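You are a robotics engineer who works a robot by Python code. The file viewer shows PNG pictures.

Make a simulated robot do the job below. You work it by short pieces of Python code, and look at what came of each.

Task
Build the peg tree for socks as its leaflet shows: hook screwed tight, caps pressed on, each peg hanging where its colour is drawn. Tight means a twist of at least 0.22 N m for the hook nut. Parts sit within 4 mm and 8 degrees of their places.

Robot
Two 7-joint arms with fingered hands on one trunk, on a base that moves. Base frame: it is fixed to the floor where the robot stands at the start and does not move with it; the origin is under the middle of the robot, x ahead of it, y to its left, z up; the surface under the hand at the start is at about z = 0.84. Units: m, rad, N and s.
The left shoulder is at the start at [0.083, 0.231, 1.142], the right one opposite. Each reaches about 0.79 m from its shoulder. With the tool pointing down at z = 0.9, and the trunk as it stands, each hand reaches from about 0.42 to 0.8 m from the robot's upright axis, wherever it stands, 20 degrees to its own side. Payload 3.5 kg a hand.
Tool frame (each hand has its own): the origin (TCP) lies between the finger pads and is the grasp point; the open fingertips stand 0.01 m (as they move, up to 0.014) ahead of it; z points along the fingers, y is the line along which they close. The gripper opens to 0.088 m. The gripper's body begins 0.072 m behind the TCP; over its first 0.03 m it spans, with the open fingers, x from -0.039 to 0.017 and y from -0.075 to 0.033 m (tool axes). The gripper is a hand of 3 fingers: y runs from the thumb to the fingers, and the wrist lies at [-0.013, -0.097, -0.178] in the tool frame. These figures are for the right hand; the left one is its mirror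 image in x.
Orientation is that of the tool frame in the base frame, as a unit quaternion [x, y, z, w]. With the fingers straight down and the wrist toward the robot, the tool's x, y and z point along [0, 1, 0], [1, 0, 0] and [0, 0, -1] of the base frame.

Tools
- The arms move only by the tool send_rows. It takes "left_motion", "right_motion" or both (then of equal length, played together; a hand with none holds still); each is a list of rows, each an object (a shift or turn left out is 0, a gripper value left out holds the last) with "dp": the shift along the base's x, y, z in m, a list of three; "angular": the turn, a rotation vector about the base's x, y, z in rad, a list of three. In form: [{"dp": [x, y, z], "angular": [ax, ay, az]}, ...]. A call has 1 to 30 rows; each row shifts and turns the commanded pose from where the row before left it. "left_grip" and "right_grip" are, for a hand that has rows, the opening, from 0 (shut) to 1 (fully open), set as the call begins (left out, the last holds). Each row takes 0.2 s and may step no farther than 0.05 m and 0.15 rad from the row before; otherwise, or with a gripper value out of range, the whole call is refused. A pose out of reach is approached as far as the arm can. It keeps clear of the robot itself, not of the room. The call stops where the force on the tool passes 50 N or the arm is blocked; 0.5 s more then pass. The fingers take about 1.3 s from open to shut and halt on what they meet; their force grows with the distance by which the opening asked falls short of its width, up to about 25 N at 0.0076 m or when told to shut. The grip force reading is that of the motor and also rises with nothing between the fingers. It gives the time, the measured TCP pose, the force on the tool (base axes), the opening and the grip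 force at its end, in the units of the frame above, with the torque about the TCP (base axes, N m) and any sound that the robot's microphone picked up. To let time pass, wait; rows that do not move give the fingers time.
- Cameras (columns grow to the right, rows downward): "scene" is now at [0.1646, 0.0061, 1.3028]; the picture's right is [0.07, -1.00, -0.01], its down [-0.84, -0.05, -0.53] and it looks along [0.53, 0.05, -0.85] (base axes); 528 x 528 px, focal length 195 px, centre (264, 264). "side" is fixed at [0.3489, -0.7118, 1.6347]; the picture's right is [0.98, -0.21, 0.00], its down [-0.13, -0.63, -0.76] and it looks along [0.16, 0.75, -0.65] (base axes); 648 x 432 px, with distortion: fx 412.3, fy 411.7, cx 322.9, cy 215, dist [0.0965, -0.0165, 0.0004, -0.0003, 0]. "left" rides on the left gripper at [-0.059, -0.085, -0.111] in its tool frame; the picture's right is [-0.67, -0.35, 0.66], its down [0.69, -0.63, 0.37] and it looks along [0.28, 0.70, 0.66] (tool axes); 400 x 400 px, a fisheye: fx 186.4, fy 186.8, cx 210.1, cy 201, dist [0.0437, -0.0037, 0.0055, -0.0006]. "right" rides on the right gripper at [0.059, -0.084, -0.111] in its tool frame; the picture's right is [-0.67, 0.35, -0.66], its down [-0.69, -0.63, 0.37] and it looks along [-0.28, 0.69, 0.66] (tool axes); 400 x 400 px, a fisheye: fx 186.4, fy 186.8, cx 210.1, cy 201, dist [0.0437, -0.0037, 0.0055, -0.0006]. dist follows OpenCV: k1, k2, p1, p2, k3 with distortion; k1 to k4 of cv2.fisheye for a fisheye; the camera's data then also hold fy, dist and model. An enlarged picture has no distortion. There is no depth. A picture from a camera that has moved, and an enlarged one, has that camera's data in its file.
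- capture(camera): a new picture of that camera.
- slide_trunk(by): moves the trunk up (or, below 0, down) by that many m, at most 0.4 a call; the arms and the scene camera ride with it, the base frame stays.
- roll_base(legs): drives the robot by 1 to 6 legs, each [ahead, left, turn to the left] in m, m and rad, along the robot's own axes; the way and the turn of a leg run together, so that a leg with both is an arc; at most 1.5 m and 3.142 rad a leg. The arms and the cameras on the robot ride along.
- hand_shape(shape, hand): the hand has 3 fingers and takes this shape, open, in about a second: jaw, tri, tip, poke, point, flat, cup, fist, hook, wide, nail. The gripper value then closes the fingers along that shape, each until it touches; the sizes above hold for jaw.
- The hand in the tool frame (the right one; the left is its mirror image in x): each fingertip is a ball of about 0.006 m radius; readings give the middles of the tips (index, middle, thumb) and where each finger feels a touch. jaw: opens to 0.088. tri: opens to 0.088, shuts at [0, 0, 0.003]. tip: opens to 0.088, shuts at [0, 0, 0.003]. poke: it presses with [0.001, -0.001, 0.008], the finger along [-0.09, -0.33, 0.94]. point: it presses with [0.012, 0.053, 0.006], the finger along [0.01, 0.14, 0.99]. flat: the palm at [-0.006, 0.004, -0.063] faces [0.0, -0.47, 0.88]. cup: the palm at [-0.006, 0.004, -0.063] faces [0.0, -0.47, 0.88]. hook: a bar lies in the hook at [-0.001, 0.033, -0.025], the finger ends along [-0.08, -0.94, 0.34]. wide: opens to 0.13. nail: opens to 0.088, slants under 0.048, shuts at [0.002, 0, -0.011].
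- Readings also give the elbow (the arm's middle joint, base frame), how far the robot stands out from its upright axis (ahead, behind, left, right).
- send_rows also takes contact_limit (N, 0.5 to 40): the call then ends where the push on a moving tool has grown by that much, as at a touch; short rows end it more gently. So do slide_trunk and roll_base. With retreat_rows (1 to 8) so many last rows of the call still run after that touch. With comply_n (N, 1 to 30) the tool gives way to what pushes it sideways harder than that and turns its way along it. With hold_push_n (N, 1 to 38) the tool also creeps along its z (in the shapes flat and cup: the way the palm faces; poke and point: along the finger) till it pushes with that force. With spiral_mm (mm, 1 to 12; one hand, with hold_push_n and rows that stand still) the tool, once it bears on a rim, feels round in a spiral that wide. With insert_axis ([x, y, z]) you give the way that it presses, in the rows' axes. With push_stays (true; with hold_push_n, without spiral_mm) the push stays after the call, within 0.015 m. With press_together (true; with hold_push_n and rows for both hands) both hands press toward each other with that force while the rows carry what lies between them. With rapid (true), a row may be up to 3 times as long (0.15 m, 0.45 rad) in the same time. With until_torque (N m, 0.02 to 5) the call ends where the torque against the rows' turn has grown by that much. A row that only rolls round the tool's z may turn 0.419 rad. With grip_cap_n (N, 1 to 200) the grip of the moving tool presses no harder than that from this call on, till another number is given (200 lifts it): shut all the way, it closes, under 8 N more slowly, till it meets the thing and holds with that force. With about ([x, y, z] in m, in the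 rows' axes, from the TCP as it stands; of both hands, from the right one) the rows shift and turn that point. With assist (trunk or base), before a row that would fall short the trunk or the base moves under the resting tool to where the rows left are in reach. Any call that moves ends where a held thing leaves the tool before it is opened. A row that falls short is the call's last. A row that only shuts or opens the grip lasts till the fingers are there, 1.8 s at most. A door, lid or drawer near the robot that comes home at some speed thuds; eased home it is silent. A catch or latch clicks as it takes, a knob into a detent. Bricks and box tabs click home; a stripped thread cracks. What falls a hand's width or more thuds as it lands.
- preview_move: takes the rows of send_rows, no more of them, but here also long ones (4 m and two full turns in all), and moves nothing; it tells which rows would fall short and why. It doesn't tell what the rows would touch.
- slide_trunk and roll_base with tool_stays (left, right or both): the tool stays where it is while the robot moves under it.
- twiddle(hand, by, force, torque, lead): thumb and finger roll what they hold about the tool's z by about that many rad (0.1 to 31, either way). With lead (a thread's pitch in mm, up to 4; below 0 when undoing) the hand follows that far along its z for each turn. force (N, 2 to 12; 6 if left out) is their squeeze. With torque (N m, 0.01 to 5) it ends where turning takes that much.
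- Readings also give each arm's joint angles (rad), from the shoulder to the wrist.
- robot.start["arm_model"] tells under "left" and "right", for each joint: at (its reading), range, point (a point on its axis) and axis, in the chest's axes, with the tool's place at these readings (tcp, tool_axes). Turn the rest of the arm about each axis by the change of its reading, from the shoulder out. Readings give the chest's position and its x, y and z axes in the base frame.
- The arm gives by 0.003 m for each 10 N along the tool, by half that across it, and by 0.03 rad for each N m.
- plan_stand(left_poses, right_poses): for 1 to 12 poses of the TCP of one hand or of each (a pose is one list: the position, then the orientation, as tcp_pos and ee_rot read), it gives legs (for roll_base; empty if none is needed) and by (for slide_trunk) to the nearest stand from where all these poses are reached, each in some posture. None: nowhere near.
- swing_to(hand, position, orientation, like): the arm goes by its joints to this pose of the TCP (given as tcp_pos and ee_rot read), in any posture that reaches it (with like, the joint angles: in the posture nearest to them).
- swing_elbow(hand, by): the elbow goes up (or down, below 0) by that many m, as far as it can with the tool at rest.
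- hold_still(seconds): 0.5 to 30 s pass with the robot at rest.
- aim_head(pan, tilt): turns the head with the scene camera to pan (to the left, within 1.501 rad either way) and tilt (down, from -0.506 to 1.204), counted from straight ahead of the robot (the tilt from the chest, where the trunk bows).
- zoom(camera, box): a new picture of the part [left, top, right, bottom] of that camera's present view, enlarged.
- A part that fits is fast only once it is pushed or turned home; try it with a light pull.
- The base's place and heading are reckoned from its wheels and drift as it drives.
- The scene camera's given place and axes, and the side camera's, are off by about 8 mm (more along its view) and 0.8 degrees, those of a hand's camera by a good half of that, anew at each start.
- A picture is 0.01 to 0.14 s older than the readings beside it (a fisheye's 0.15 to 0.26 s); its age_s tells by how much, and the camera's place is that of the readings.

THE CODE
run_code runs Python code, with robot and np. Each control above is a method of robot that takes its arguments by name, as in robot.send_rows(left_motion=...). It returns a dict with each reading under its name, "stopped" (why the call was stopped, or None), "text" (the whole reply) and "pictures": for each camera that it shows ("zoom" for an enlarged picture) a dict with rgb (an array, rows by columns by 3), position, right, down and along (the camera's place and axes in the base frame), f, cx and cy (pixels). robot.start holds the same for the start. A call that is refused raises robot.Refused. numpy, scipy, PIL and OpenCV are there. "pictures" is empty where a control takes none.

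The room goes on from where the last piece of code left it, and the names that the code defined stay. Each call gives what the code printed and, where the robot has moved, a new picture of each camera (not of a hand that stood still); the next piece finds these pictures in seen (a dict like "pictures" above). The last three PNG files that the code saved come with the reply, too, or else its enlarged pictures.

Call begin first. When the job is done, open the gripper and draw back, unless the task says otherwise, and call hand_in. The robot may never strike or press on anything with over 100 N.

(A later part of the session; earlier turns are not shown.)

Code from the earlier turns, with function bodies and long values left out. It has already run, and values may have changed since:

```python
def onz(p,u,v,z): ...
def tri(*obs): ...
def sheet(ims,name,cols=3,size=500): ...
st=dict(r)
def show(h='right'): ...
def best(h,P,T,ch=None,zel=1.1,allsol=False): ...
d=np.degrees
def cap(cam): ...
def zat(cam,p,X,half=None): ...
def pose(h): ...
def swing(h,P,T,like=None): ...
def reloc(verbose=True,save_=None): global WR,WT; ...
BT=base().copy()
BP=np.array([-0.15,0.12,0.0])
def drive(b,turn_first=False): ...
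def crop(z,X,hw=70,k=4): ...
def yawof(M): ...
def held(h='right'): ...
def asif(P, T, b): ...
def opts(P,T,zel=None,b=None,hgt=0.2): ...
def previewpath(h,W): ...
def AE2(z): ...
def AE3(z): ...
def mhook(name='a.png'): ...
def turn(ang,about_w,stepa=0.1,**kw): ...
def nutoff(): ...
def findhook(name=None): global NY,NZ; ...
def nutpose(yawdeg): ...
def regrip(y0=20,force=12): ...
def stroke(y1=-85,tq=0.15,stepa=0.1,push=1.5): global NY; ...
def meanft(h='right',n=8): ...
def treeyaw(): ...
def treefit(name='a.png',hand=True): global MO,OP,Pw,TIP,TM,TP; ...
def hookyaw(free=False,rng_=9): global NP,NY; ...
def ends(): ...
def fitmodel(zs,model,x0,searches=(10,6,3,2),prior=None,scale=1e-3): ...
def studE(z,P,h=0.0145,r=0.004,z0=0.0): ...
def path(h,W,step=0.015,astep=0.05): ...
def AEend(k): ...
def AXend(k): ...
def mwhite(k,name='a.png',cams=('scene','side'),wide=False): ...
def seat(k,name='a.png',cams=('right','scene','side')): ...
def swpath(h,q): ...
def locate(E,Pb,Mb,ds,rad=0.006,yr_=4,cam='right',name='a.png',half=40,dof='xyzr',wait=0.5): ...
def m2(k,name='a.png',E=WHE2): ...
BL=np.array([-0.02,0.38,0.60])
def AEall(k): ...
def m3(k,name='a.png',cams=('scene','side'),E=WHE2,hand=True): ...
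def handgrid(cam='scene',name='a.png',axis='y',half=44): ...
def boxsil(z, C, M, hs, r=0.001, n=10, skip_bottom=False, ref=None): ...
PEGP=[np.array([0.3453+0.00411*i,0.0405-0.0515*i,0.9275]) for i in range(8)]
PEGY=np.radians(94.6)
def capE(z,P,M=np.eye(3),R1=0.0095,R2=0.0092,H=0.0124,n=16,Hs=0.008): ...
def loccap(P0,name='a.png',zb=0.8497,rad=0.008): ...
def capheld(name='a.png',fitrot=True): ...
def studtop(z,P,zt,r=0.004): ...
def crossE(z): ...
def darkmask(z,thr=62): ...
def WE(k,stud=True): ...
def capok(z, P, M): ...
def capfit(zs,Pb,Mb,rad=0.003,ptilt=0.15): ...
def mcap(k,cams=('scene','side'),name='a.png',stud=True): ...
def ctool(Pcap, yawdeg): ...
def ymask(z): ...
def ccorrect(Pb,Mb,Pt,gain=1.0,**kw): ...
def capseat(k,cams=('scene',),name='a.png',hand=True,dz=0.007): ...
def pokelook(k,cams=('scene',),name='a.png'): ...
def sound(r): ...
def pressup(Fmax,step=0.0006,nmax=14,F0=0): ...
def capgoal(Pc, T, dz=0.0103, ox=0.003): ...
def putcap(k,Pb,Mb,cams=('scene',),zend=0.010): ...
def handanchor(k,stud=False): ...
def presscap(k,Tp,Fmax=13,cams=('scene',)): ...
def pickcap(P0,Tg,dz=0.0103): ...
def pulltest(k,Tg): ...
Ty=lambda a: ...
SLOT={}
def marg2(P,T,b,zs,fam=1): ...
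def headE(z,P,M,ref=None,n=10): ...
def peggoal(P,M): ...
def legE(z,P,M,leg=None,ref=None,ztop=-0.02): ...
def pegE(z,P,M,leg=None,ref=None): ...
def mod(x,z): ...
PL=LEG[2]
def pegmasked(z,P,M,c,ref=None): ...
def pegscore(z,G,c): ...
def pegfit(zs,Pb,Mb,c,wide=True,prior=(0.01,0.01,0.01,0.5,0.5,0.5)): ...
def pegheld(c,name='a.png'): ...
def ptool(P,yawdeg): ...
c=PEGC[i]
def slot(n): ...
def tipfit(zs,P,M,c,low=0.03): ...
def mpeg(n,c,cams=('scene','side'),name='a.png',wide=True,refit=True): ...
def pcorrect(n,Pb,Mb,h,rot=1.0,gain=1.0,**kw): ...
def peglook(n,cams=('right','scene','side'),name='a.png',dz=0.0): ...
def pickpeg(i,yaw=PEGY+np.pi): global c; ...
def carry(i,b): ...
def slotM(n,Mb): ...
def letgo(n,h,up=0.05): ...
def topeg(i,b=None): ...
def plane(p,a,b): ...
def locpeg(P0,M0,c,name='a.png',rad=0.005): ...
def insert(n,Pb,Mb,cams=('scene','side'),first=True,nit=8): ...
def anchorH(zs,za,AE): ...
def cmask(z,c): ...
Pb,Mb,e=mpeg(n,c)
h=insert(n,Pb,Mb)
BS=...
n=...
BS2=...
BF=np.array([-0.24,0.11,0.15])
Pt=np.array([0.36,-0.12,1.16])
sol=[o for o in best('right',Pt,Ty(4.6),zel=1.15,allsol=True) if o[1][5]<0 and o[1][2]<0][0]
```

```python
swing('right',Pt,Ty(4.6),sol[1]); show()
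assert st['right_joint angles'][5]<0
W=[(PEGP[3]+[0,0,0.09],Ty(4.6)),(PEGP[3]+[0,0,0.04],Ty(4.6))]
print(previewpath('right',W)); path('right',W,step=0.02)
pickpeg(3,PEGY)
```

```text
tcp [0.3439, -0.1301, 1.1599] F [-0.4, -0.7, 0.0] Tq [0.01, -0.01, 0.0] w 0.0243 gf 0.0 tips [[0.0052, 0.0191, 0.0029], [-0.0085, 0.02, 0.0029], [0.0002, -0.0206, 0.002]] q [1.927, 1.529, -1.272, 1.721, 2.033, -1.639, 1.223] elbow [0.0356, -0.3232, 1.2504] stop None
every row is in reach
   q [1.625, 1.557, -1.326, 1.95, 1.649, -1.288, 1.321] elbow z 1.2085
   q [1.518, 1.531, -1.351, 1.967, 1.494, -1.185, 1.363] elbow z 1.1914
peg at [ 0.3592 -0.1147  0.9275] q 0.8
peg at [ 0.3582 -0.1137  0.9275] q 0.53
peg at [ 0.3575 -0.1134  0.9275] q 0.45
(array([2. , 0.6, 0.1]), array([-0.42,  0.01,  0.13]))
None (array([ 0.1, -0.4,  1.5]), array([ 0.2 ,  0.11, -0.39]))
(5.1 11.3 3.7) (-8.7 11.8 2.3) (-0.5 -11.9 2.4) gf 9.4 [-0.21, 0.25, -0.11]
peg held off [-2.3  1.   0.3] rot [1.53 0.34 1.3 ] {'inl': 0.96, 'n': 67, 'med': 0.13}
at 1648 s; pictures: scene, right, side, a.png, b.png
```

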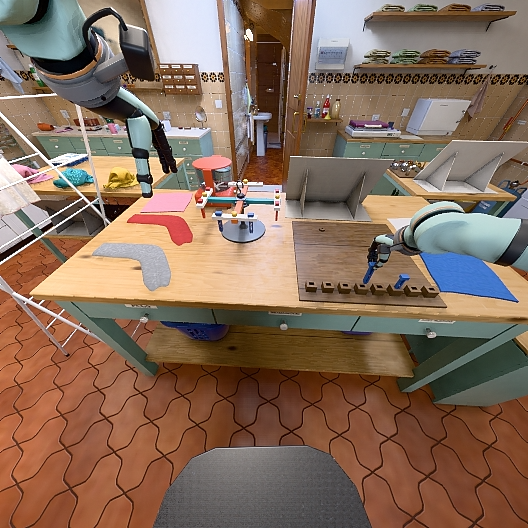

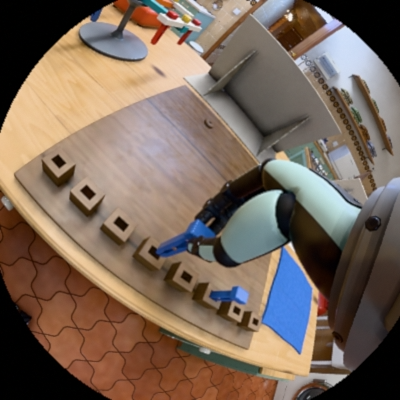

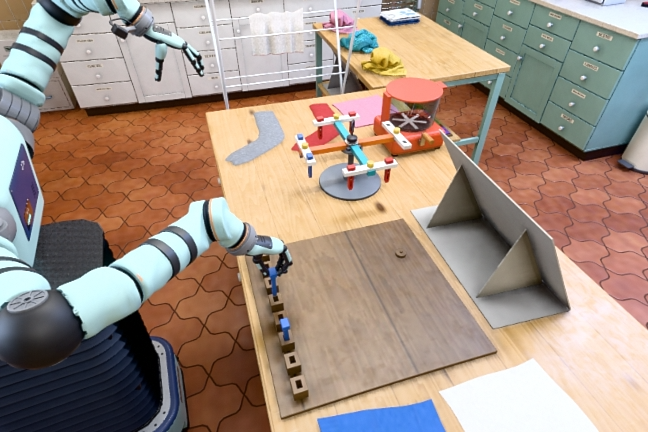

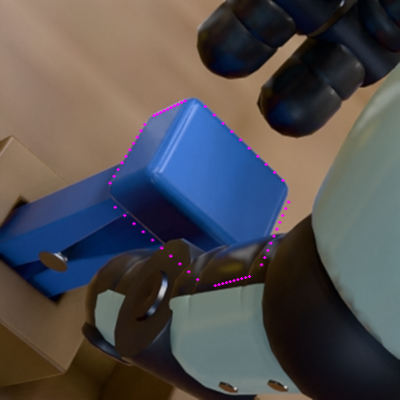

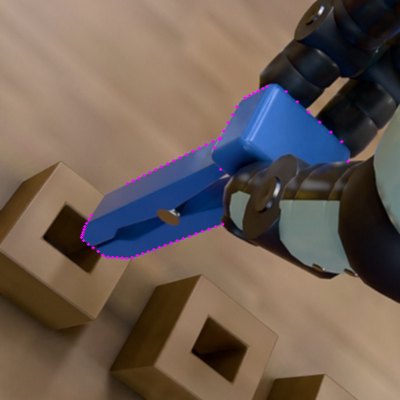

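```python
Pb,Mb=held(); ims=[]
for cam in('side','scene'):
    z=zat(cam,cap(cam),Pb); ims.append(crop(z,Pb-[0,0,0.005],60,4)['rgb'])
sheet(ims,'a.png'); show()
```

```text
tcp [0.3422, -0.1222, 0.9685] F [-0.5, -0.7, 0.3] Tq [-0.01, 0.01, 0.01] w 0.0112 gf 8.6 tips [[0.0051, 0.0113, 0.0037], [-0.0089, 0.0118, 0.0024], [-0.0011, -0.0123, 0.0019]] q [1.504, 1.51, -1.347, 1.955, 1.484, -1.192, 1.381] elbow [0.0446, -0.3417, 1.191] stop None
   left_mean force: [-0.04, 0.18, -0.4]
   right_mean force: [0.24, -0.1, 0.12]
   right_touch: [[0.0046, 0.0082, 0.0026], [-0.0096, 0.0085, 0.0034], [-0.0011, -0.0078, 0.0031]]
at 1648 s; pictures: a.png
```

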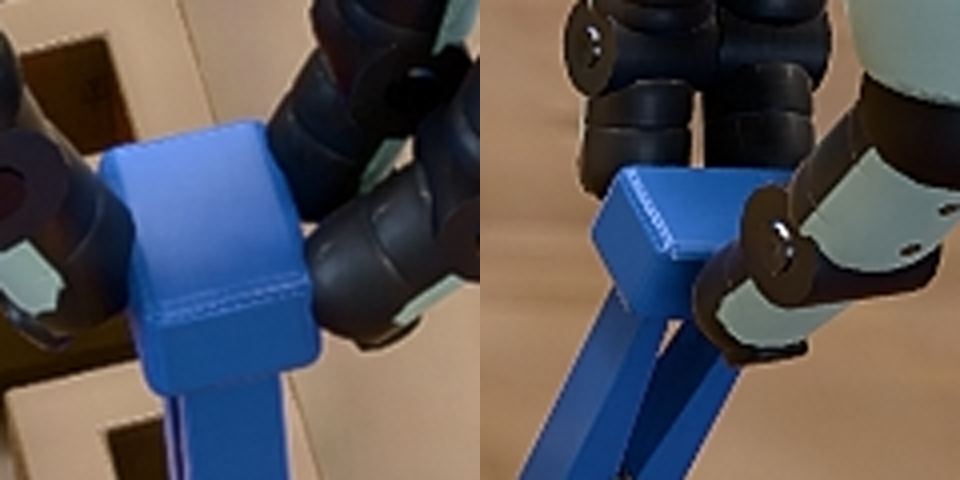

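```python
BA=np.array([-0.01,0.35,0.62])
Pa,Ta=asif(*ptool((0.64,0.10,1.15),10),BA); print(Pa,d(yawof(Ta))-90); opts(Pa,Ta,zel=1.15)
P,T=pose('right'); W=[(P+[0.0,0,0.07],T),(Pa,Ta)]; print(previewpath('right',W))
n='far+'; S,Mw=slot(n); ys=d(yawof(Mw))-90
for P_,y_ in [((0.64,0.10,1.15),10),((0.75,0.22,1.13),6),(S+[0,-0.02,PL+0.04],ys),(S+[0,0,PL+0.014],ys),(S+[0,0,0.014],ys)]: print(P_); opts(*ptool(P_,y_),b=BA,zel=1.15)
```

```text
[ 0.2348 -0.3957  1.1503] -18.252454453783415
   0.34 [ 1.82  2.23 -1.35  1.78  2.06 -1.52  0.91] [-0.14 -0.39  1.23]
every row is in reach
(0.64, 0.1, 1.15)
   0.34 [ 1.82  2.23 -1.33  1.76  2.08 -1.54  0.91] [ 0.31 -0.06  1.22]
(0.75, 0.22, 1.13)
   0.78 [ 1.8   1.72 -1.38  1.4   1.88 -1.5   1.1 ] [0.42 0.04 1.23]
   0.34 [-0.6   2.23  0.78  1.23  2.1  -1.25  0.95] [0.4  0.06 1.27]
   0.13 [ 2.19  1.72 -1.85  1.4  -2.03  1.4  -2.87] [0.42 0.04 1.25]
[0.7961 0.3726 1.1124]
   0.77 [ 1.87  1.23 -1.46  1.    1.8  -1.48  1.18] [0.48 0.17 1.23]
   0.27 [ 2.08  1.22 -1.88  1.   -1.89  1.29 -2.74] [0.47 0.18 1.26]
[0.7961 0.3926 1.0864]
   0.73 [ 1.86  1.19 -1.52  1.01  1.78 -1.41  1.22] [0.48 0.18 1.22]
   0.34 [ 2.02  1.18 -1.86  1.01 -1.91  1.26 -2.66] [0.47 0.19 1.25]
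[0.7961 0.3926 1.0086]
   0.63 [ 1.79  1.21 -1.67  1.11  1.71 -1.19  1.29] [0.49 0.18 1.2 ]
   0.53 [ 1.87  1.2  -1.83  1.11 -1.99  1.12 -2.48] [0.48 0.18 1.22]
at 1648 s; pictures: scene, side
```

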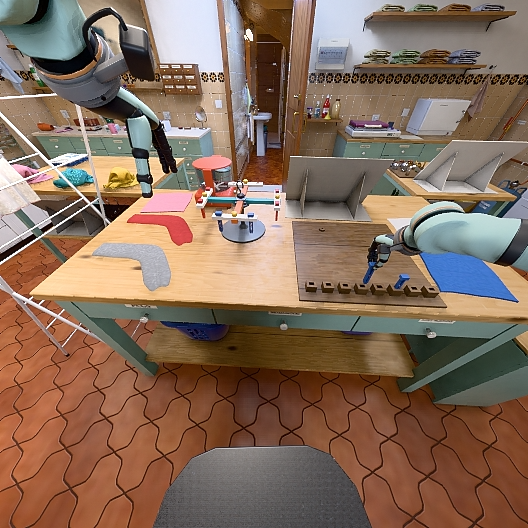

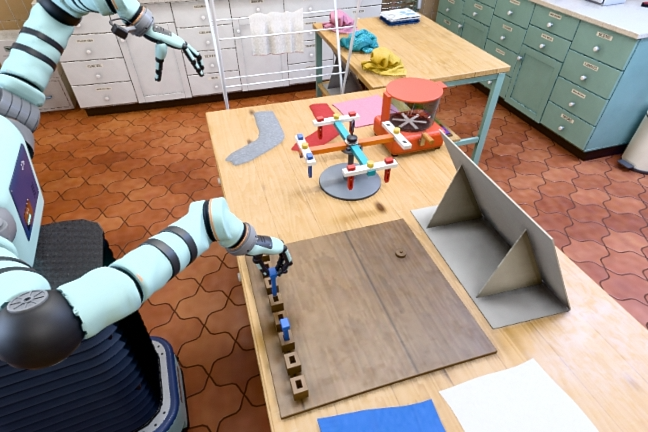

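```python
def tofar(n):
    Pa,Ta=asif(*ptool((0.70,0.21,1.16),6),BA); P,T=pose('right'); W=[(P+[0.0,0,0.07],T),(Pa,Ta)]; print(previewpath('right',W)); path('right',W,step=0.02)
    drive(BA+[-0.06,-0.02,-0.02]); reloc(); drive(BA); reloc(); print(held()[0])
    S,Mw=slot(n); ys=d(yawof(Mw))-90
    W=[ptool((0.78,0.25,1.135),ys),ptool(S+[0,-0.01,PL+0.04],ys),ptool(S+[0,0,PL+0.014],ys)]
    print(previewpath('right',W)); path('right',W); show()
tofar(n)
Pb,Mb,e=mpeg(n,c)
```

```text
every row is in reach
   q [1.628, 1.539, -1.29, 1.922, 1.693, -1.342, 1.321] elbow z 1.2131
   q [1.721, 1.838, -1.178, 1.609, 1.944, -1.667, 1.237] elbow z 1.2355
reloc mm,deg [-1.6 -6. ] -0.61 {'inl': 0.28, 'n': 2390, 'med': 0.32} base [-0.0699  0.3278  0.5902]
reloc mm,deg [ 0.  -0.6] -0.07 {'inl': 0.21, 'n': 1756, 'med': 0.34} base [-0.0064  0.3506  0.6224]
[0.7002 0.211  1.1622]
every row is in reach
   q [1.674, 1.557, -1.182, 1.237, 1.819, -1.567, 1.1] elbow z 1.2246
   q [1.74, 1.187, -1.206, 0.993, 1.688, -1.585, 1.222] elbow z 1.2139
   q [1.682, 1.173, -1.222, 1.026, 1.648, -1.522, 1.253] elbow z 1.2058
tcp [0.7927, 0.3647, 1.0866] F [-0.1, -0.5, -0.6] Tq [-0.02, -0.02, -0.01] w 0.0117 gf 9.1 tips [[0.0046, 0.011, 0.0033], [-0.0091, 0.0117, 0.0031], [0.0008, -0.0119, 0.0021]] q [1.682, 1.173, -1.222, 1.026, 1.648, -1.522, 1.253] elbow [0.4729, 0.1562, 1.2058] stop None
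   right_touch: [[0.0043, 0.008, 0.0033], [-0.0085, 0.0075, 0.0031], [-0.0001, -0.0077, 0.0032]]
   right joints allow a turn about the tool's z of: [0.873, -1.047]
anchor [-0.6  2.2 -0.1] 0.84 scene [-0.5  1.8 -0.9] 0.97 side [-0.9  0.5  0.2] 0.86 baryaw 0.13 pitch 0.26 
  tip [ 2.4 -2.6 14.1] [0.98, 1.0, 1.0] (whole [ 2.4 -2.6 14.1] ) head [ 2.5  1.1 91.9] rot [-2.7 -0.  -2.8] {'inl': 0.96, 'n': 217, 'med': 0.21} | held off [-1.  -0.4 -1.2] rot [-1.07  0.36 -1.35]
at 1669 s; pictures: scene, right, left, side, a.png
```

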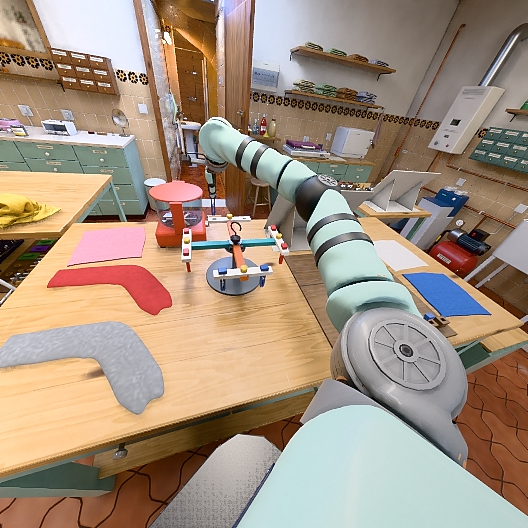

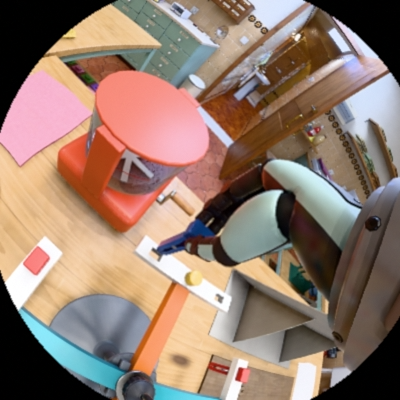

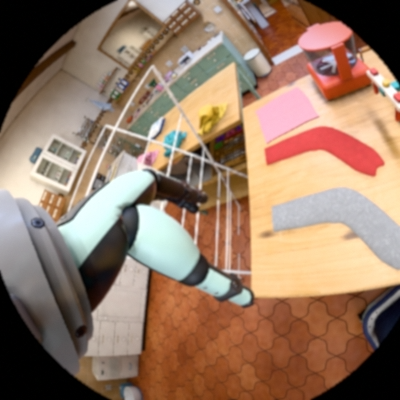

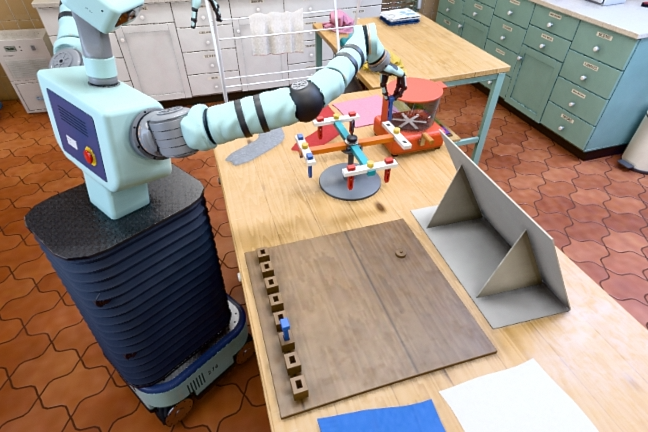

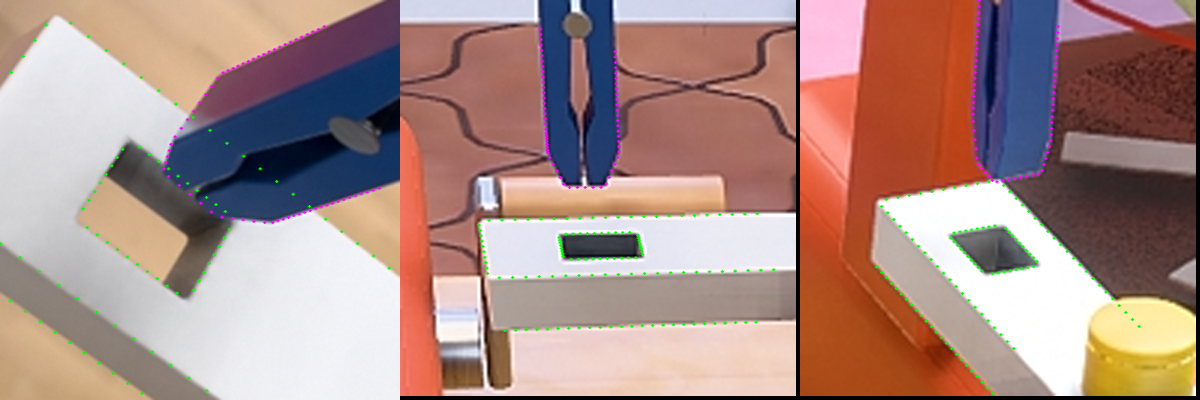

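```python
sc=cap('scene'); sd=cap('side'); hp=cap('right')
X,e_=tri((sd,414,90),(sc,176,188),(hp,152,117)); print('lid centre',X,e_)
for uv in [(208,140),(190,165),(160,166),(125,150)]: print('rim',onz(hp,*uv,X[2]))
print('crank',tri((hp,191,211),(sd,426,141))) 
print('crank scene ray at z .9',onz(sc,222,214,0.92), 'hand',onz(hp,185,205,0.92))
```

```text
lid centre [0.925  0.527  1.0398] [0.005, 0.0127, 0.0126]
rim [0.9744 0.4493 1.0398]
rim [0.8965 0.4383 1.0398]
rim [0.8551 0.4607 1.0398]
rim [0.8325 0.4976 1.0398]
crank (array([0.9303, 0.3729, 0.9336]), [0.006, 0.006])
crank scene ray at z .9 [0.9861 0.3598 0.92  ] hand [0.9497 0.3857 0.92  ]
at 1669 s; pictures: none, as the robot has not moved
```

```python
h=insert(n,Pb,Mb); show()
```

```text
anchor [-0.2  1.7 -0.2] 0.84 scene [-0.5  1.7 -0.9] 0.91 side [-0.8  0.4  0.1] 0.88 baryaw -0.00 pitch 0.29 
  tip [0.9 0.2 4.8] [0.98, 0.87, 0.98] (whole [1.  0.2 4.7] ) head [ 0.9 -0.7 82.6] rot [ 0.7 -0.   1. ] {'inl': 0.93, 'n': 228, 'med': 0.29} | held off [-1.5  0.1 -1. ] rot [-0.05  0.59  0.12]
None [  0.4   0.4 -16. ] [0.5, -0.6, 0.5]
None [  1.2  -0.7 -67.6] [-0.6, -0.4, -0.6] head 15.0
tcp [0.7942, 0.3631, 1.0082] F [0.4, 0.2, 0.5] Tq [-0.03, 0.01, 0.0] w 0.0101 gf 9.0 tips [[0.0048, 0.0121, 0.0027], [-0.0085, 0.0114, 0.0035], [0.0006, -0.0127, 0.0037]] q [1.534, 1.162, -1.211, 1.052, 1.595, -1.372, 1.206] elbow [0.4833, 0.1518, 1.1742] stop None
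   left_mean force: [0.13, 0.06, -0.01]
   right_mean force: [-0.03, -0.04, -0.4]
   right_touch: [[0.0048, 0.0076, 0.0028], [-0.0088, 0.0075, 0.0032], [-0.0005, -0.0079, 0.0031]]
at 1680 s; pictures: scene, right, side, a.png, b.png
```

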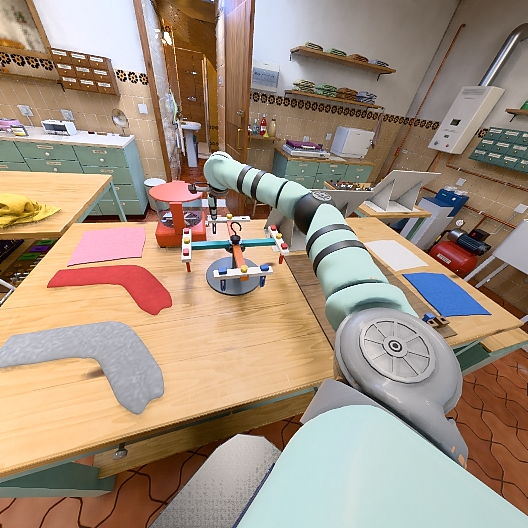

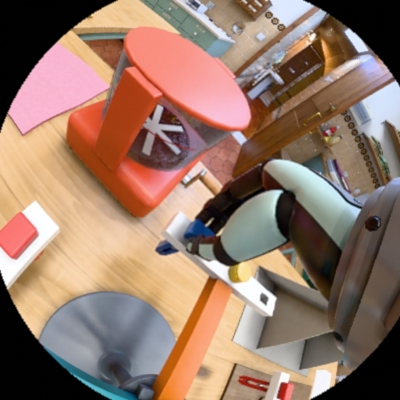

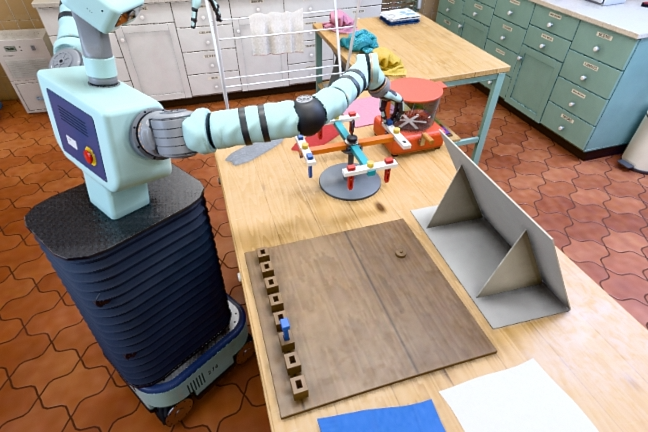

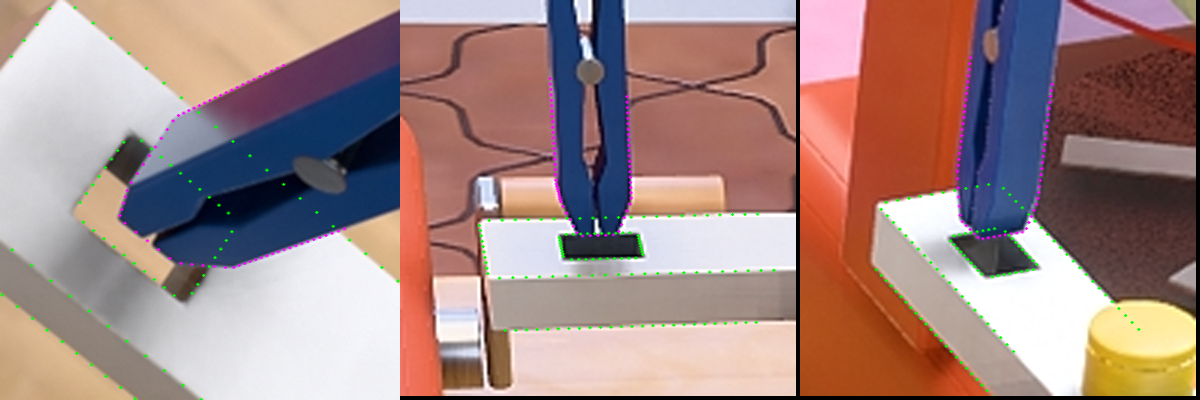

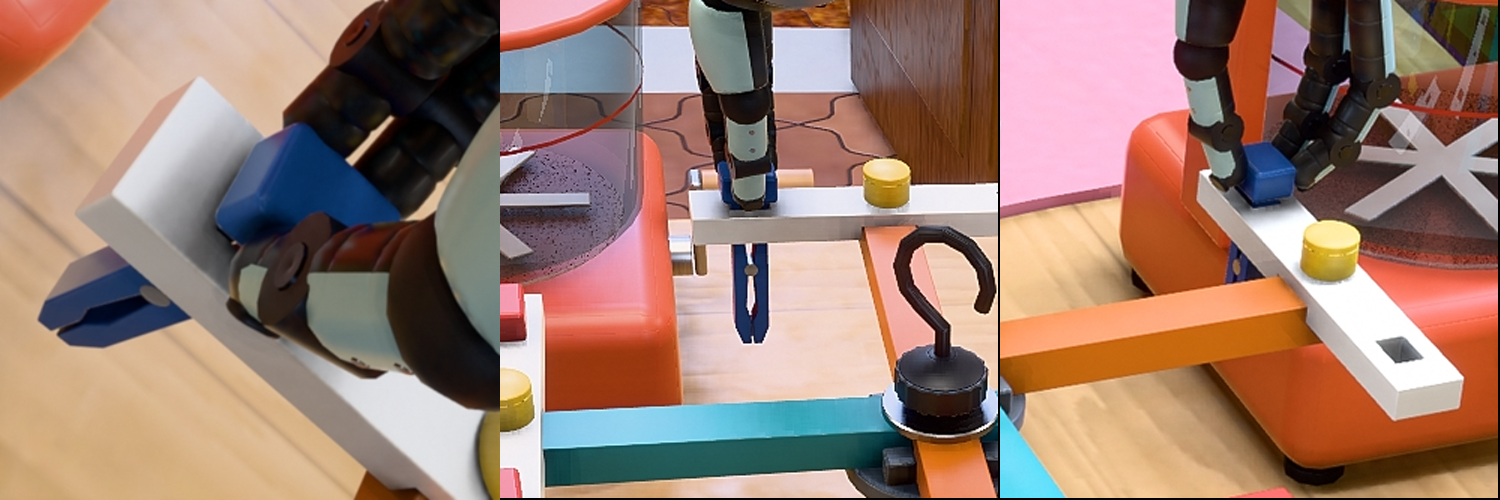

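```python
import inspect
print(n,h)
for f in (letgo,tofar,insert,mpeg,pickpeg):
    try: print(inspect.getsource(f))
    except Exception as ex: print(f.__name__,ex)
letgo(n,h)
```

```text
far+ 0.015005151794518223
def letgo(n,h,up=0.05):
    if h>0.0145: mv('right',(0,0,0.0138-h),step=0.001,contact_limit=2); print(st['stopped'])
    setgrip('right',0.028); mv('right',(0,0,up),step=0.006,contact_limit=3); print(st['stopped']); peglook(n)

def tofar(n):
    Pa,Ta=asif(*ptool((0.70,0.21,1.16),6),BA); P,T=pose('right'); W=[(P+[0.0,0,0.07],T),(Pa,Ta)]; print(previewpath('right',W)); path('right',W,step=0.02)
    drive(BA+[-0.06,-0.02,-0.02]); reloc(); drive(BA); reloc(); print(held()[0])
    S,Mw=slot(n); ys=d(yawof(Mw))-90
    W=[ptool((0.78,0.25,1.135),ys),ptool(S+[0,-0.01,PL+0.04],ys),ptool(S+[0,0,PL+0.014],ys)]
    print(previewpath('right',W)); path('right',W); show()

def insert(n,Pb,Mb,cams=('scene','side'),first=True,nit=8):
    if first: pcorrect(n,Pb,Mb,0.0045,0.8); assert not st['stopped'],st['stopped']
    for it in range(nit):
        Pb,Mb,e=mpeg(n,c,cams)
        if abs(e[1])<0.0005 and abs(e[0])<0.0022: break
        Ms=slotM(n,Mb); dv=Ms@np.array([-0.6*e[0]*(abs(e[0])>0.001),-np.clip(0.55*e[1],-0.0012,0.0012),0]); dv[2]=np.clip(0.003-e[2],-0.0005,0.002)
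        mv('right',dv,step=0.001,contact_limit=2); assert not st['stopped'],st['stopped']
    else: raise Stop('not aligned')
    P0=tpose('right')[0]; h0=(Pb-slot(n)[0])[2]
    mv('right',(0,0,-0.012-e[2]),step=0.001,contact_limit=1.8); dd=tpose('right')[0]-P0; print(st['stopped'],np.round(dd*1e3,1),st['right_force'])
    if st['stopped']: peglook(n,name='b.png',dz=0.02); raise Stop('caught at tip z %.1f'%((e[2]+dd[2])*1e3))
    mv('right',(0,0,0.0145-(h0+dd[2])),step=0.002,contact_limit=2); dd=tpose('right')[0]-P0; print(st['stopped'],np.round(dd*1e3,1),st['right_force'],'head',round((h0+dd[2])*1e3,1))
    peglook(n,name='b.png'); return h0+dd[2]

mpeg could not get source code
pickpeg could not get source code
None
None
at 1686 s; pictures: scene, right, side, a.png
```

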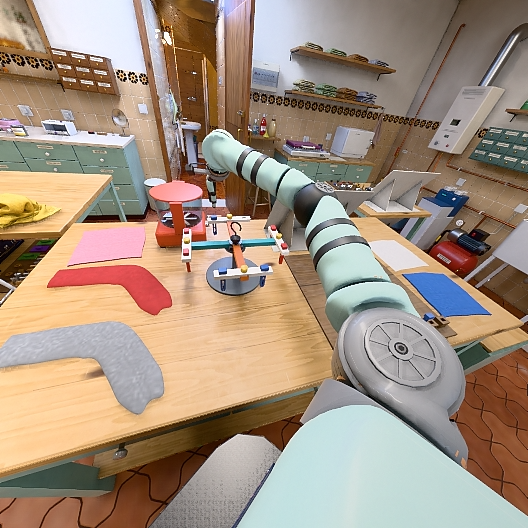

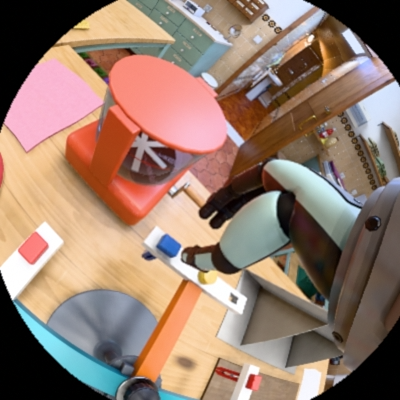

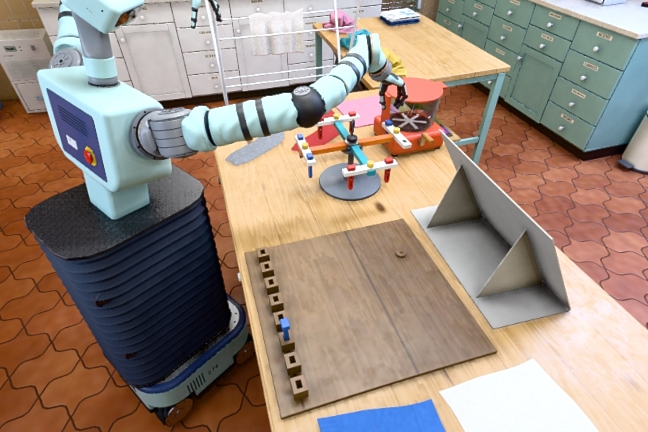

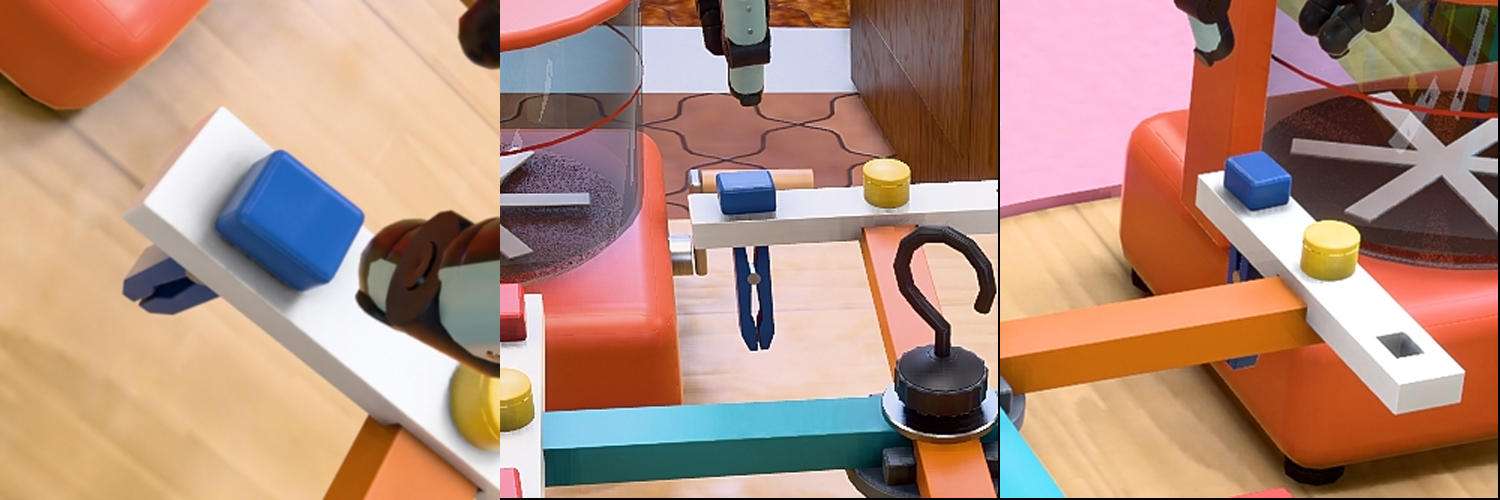

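```python
print(pose('right')[0], st.get('base'))
W=[((0.79,0.33,1.11),Ty(5.8)),((0.70,0.21,1.16),Ty(6))]
W=[(np.array(p),T) for p,T in W]
print(previewpath('right',W))
path('right',W,step=0.02)
print(st['stopped'])
drive(BF); reloc()
W=[(PEGP[5]+[0,0,0.09],Ty(4.6)),(PEGP[5]+[0,0,0.04],Ty(4.6))]
print(pose('right')[0], previewpath('right',W))
```

```text
[0.7951 0.3923 1.0585] None
every row is in reach
   q [1.676, 1.33, -1.138, 1.098, 1.751, -1.616, 1.157] elbow z 1.2079
   q [1.621, 1.834, -1.059, 1.581, 1.986, -1.705, 1.199] elbow z 1.2307
None
reloc mm,deg [-1.5 -0.2] -0.06 {'inl': 0.28, 'n': 2345, 'med': 0.48} base [-0.2502  0.1051  0.1384]
[ 0.315  -0.3472  1.1599] every row is in reach
at 1695 s; pictures: scene, right, left, side, 4254_zoom.png, 4255_zoom.png, 4256_zoom.png
```

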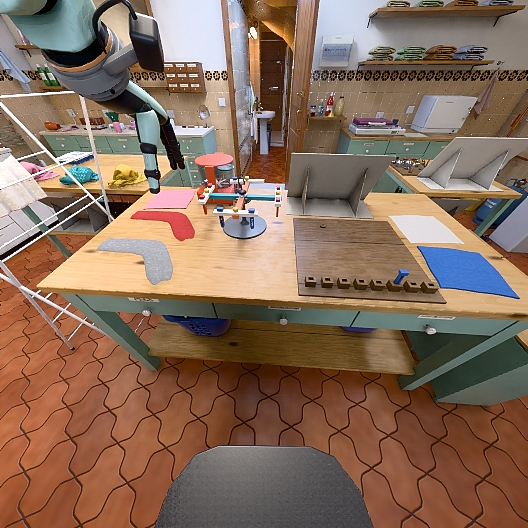

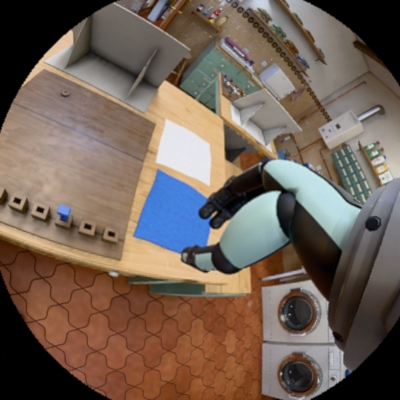

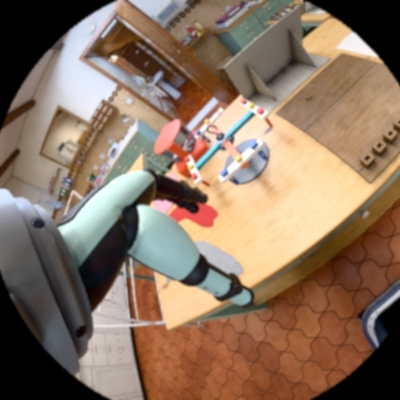

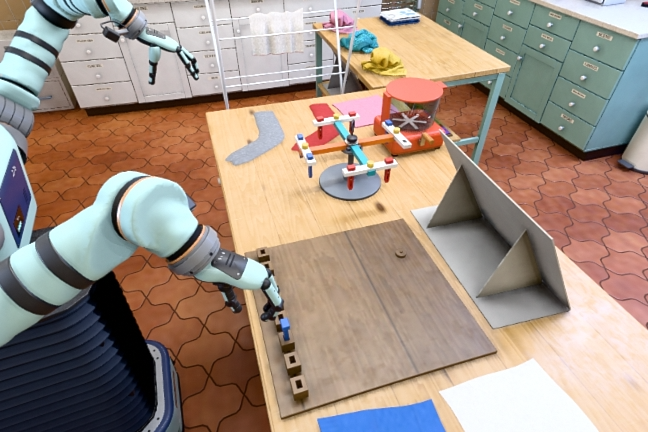

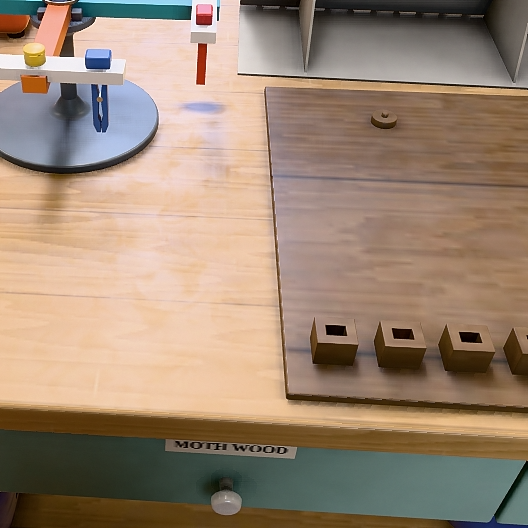

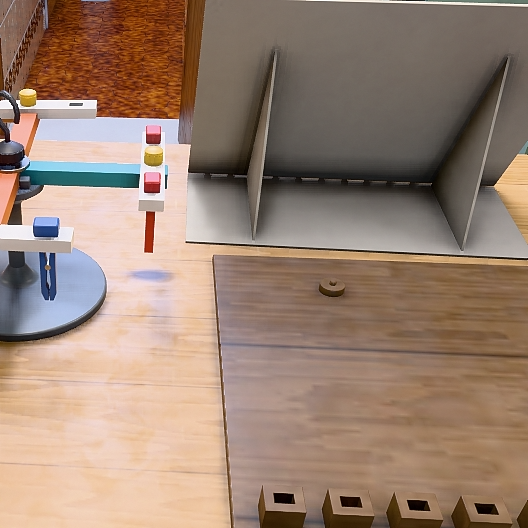

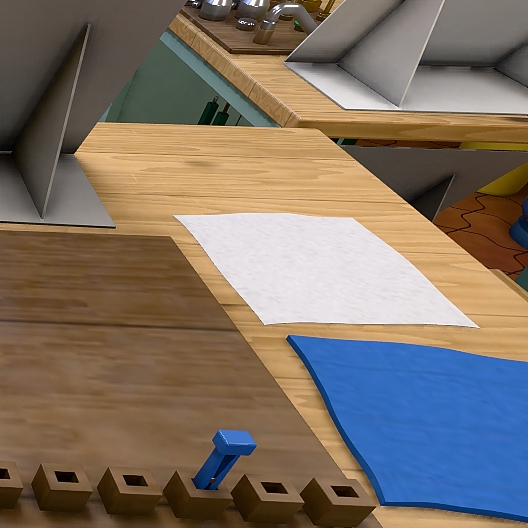

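```python
path('right',W,step=0.02); print(st['stopped'])
pickpeg(5,PEGY)
```

```text
q [1.382, 1.625, -1.105, 1.745, 1.747, -1.206, 0.949] elbow z 1.191
   q [1.276, 1.595, -1.133, 1.749, 1.614, -1.068, 0.956] elbow z 1.1741
None
peg at [ 0.3668 -0.2164  0.9275] q 0.83
peg at [ 0.3678 -0.2177  0.9275] q 0.53
peg at [ 0.3658 -0.2178  0.9275] q 0.58
(array([ 0.4,  0.4, -0.3]), array([ 0.09, -0.03, -0.22]))
(5.6 12.0 3.2) (-8.4 13.3 2.7) (-0.8 -12.0 2.9) gf 9.0 [-0.15, -0.07, -0.15]
peg held off [-2.3  1.4 -1.4] rot [2.2  1.3  0.02] {'inl': 0.96, 'n': 65, 'med': 0.11}
at 1710 s; pictures: scene, right, side, a.png, b.png
```

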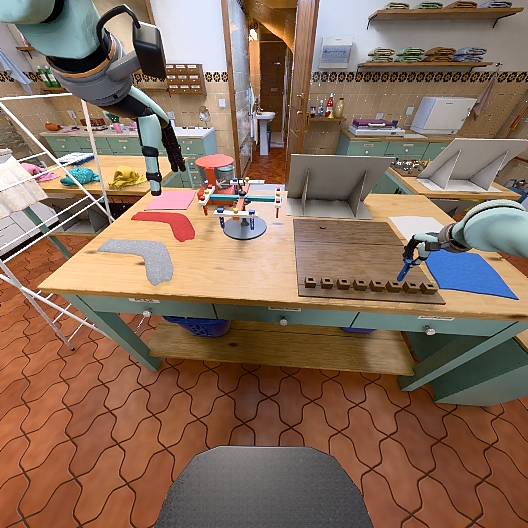

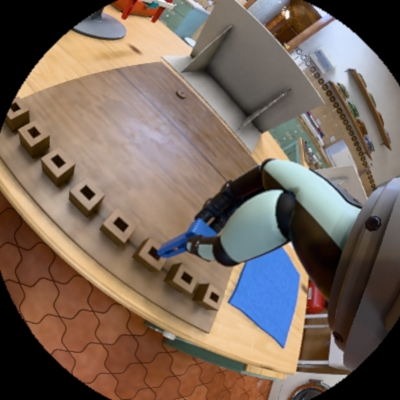

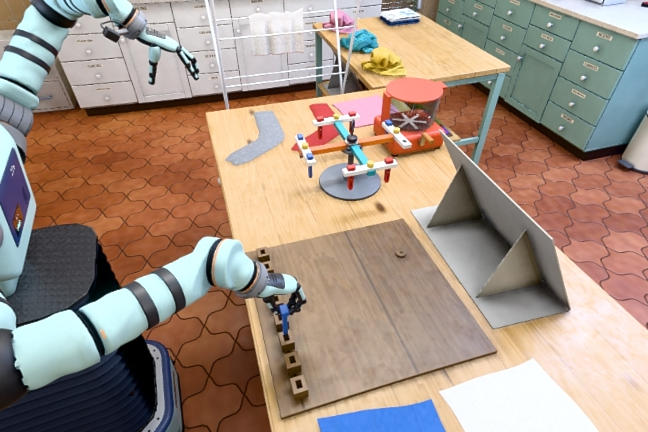

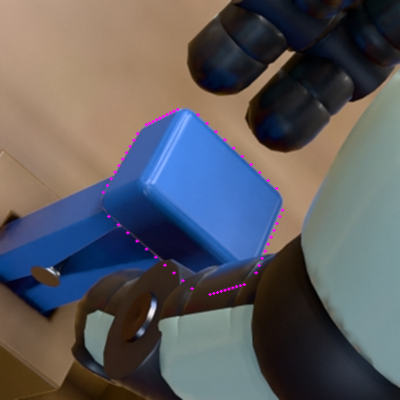

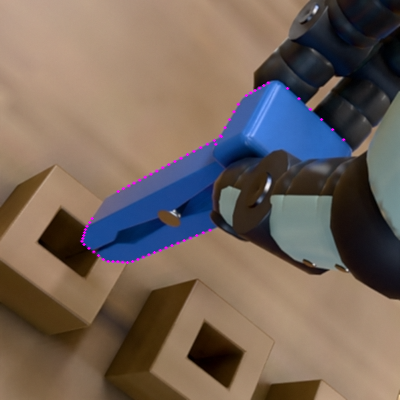

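```python
n='far-'; tofar(n)
Pb,Mb,e=mpeg(n,c)
print(e)
```

```text
every row is in reach
   q [1.412, 1.616, -1.094, 1.721, 1.784, -1.253, 0.951] elbow z 1.1991
   q [1.546, 1.857, -1.011, 1.621, 1.955, -1.632, 1.203] elbow z 1.2328
reloc mm,deg [ 0.4 -7.4] -0.7 {'inl': 0.28, 'n': 2337, 'med': 0.31} base [-0.0642  0.3242  0.6106]
reloc mm,deg [0.5 0.2] -0.02 {'inl': 0.21, 'n': 1771, 'med': 0.34} base [-0.0139  0.3501  0.623 ]
[0.699  0.211  1.1578]
every row is in reach
   q [1.559, 1.545, -1.005, 1.232, 1.796, -1.59, 1.072] elbow z 1.21
   q [1.546, 1.428, -1.012, 1.096, 1.723, -1.522, 1.019] elbow z 1.1992
   q [1.499, 1.41, -1.019, 1.121, 1.684, -1.463, 1.042] elbow z 1.1905
tcp [0.8023, 0.2453, 1.0851] F [-1.0, -0.2, -0.4] Tq [-0.01, 0.02, -0.03] w 0.0131 gf 8.8 tips [[0.0054, 0.0111, 0.0028], [-0.0094, 0.0121, 0.0027], [0.0003, -0.0115, 0.0019]] q [1.499, 1.41, -1.019, 1.121, 1.684, -1.463, 1.042] elbow [0.4572, 0.0775, 1.1905] stop None
   right_touch: [[0.0058, 0.0077, 0.0036], [-0.0088, 0.0071, 0.0032], [0.0004, -0.0082, 0.0024]]
   right joints allow a turn about the tool's z of: [1.222, -0.873]
anchor [-0.2  3.1  0.2] 0.75 scene [-0.7  1.6 -2. ] 0.55 side [ 0.1 -1.  -1.6] 0.59 baryaw -0.01 pitch -0.12 
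  tip [ 5.  -3.  13.1] [1.0, 1.0, 1.0] (whole [ 5.  -3.1 13. ] ) head [ 2.  -1.6 90.9] rot [-1.1 -2.2  1.9] {'inl': 0.94, 'n': 216, 'med': 0.26} | held off [-3.1  0.9 -1. ] rot [ 1.21 -0.68  1.85]
[ 0.005  -0.003   0.0131]
at 1728 s; pictures: scene, right, left, side, a.png
```

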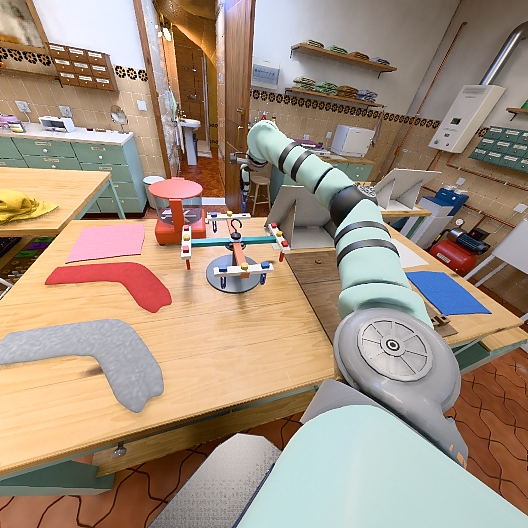

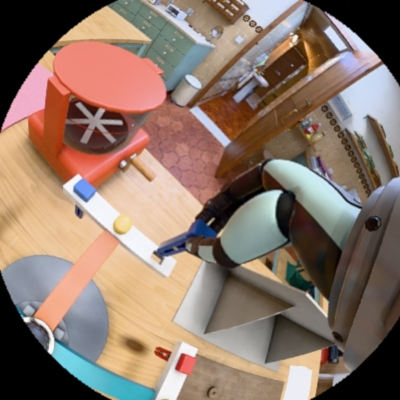

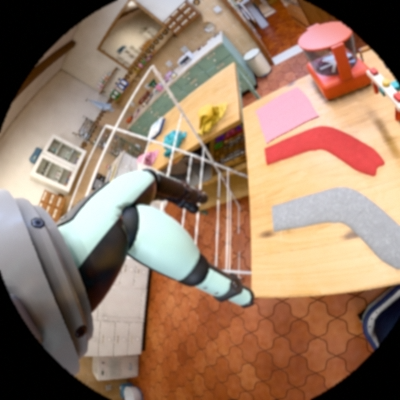

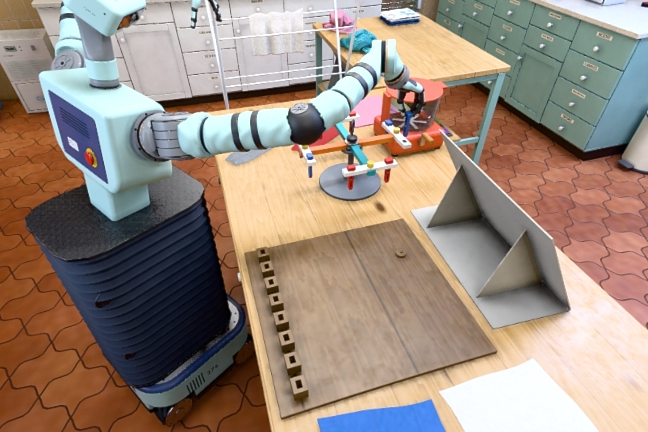

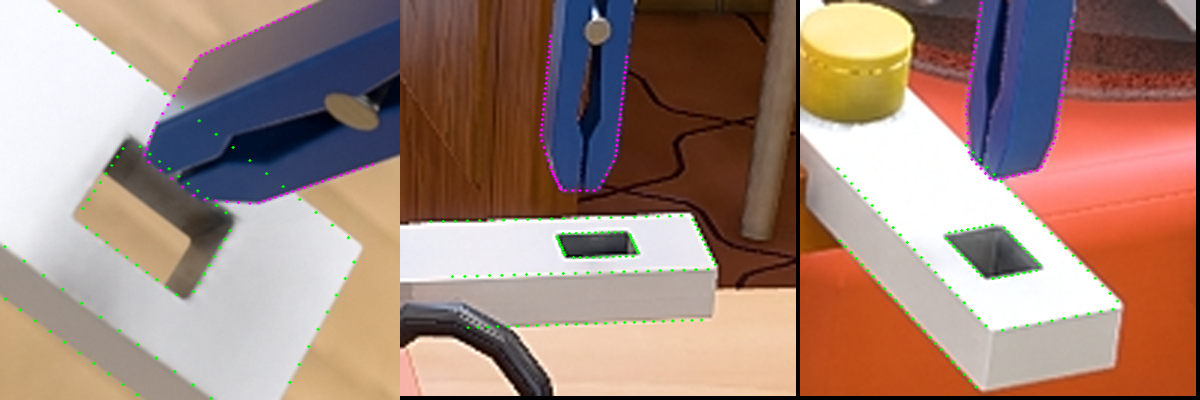

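```python
h=insert(n,Pb,Mb)
print(h)
```

```text
anchor [-1.   2.2  0.3] 0.84 scene [-0.4  1.8 -1.3] 0.59 side [ 0.1 -0.8 -1.3] 0.71 baryaw -0.40 pitch -1.16 
  tip [-0.1  0.2  5.1] [0.98, 1.0, 1.0] (whole [-0.1  0.1  5. ] ) head [-0.4  0.2 82.8] rot [-0.  -0.2  0.6] {'inl': 0.98, 'n': 223, 'med': 0.28} | held off [-2.8  0.7 -1.9] rot [ 1.35 -0.66  1.45]
None [ -0.5  -1.9 -18.2] [0.7, 0.0, -0.4]
None [ -2.   -1.4 -67.3] [0.0, -0.5, -1.0] head 15.6
0.015598007278807224
at 1739 s; pictures: scene, right, side, a.png, b.png
```

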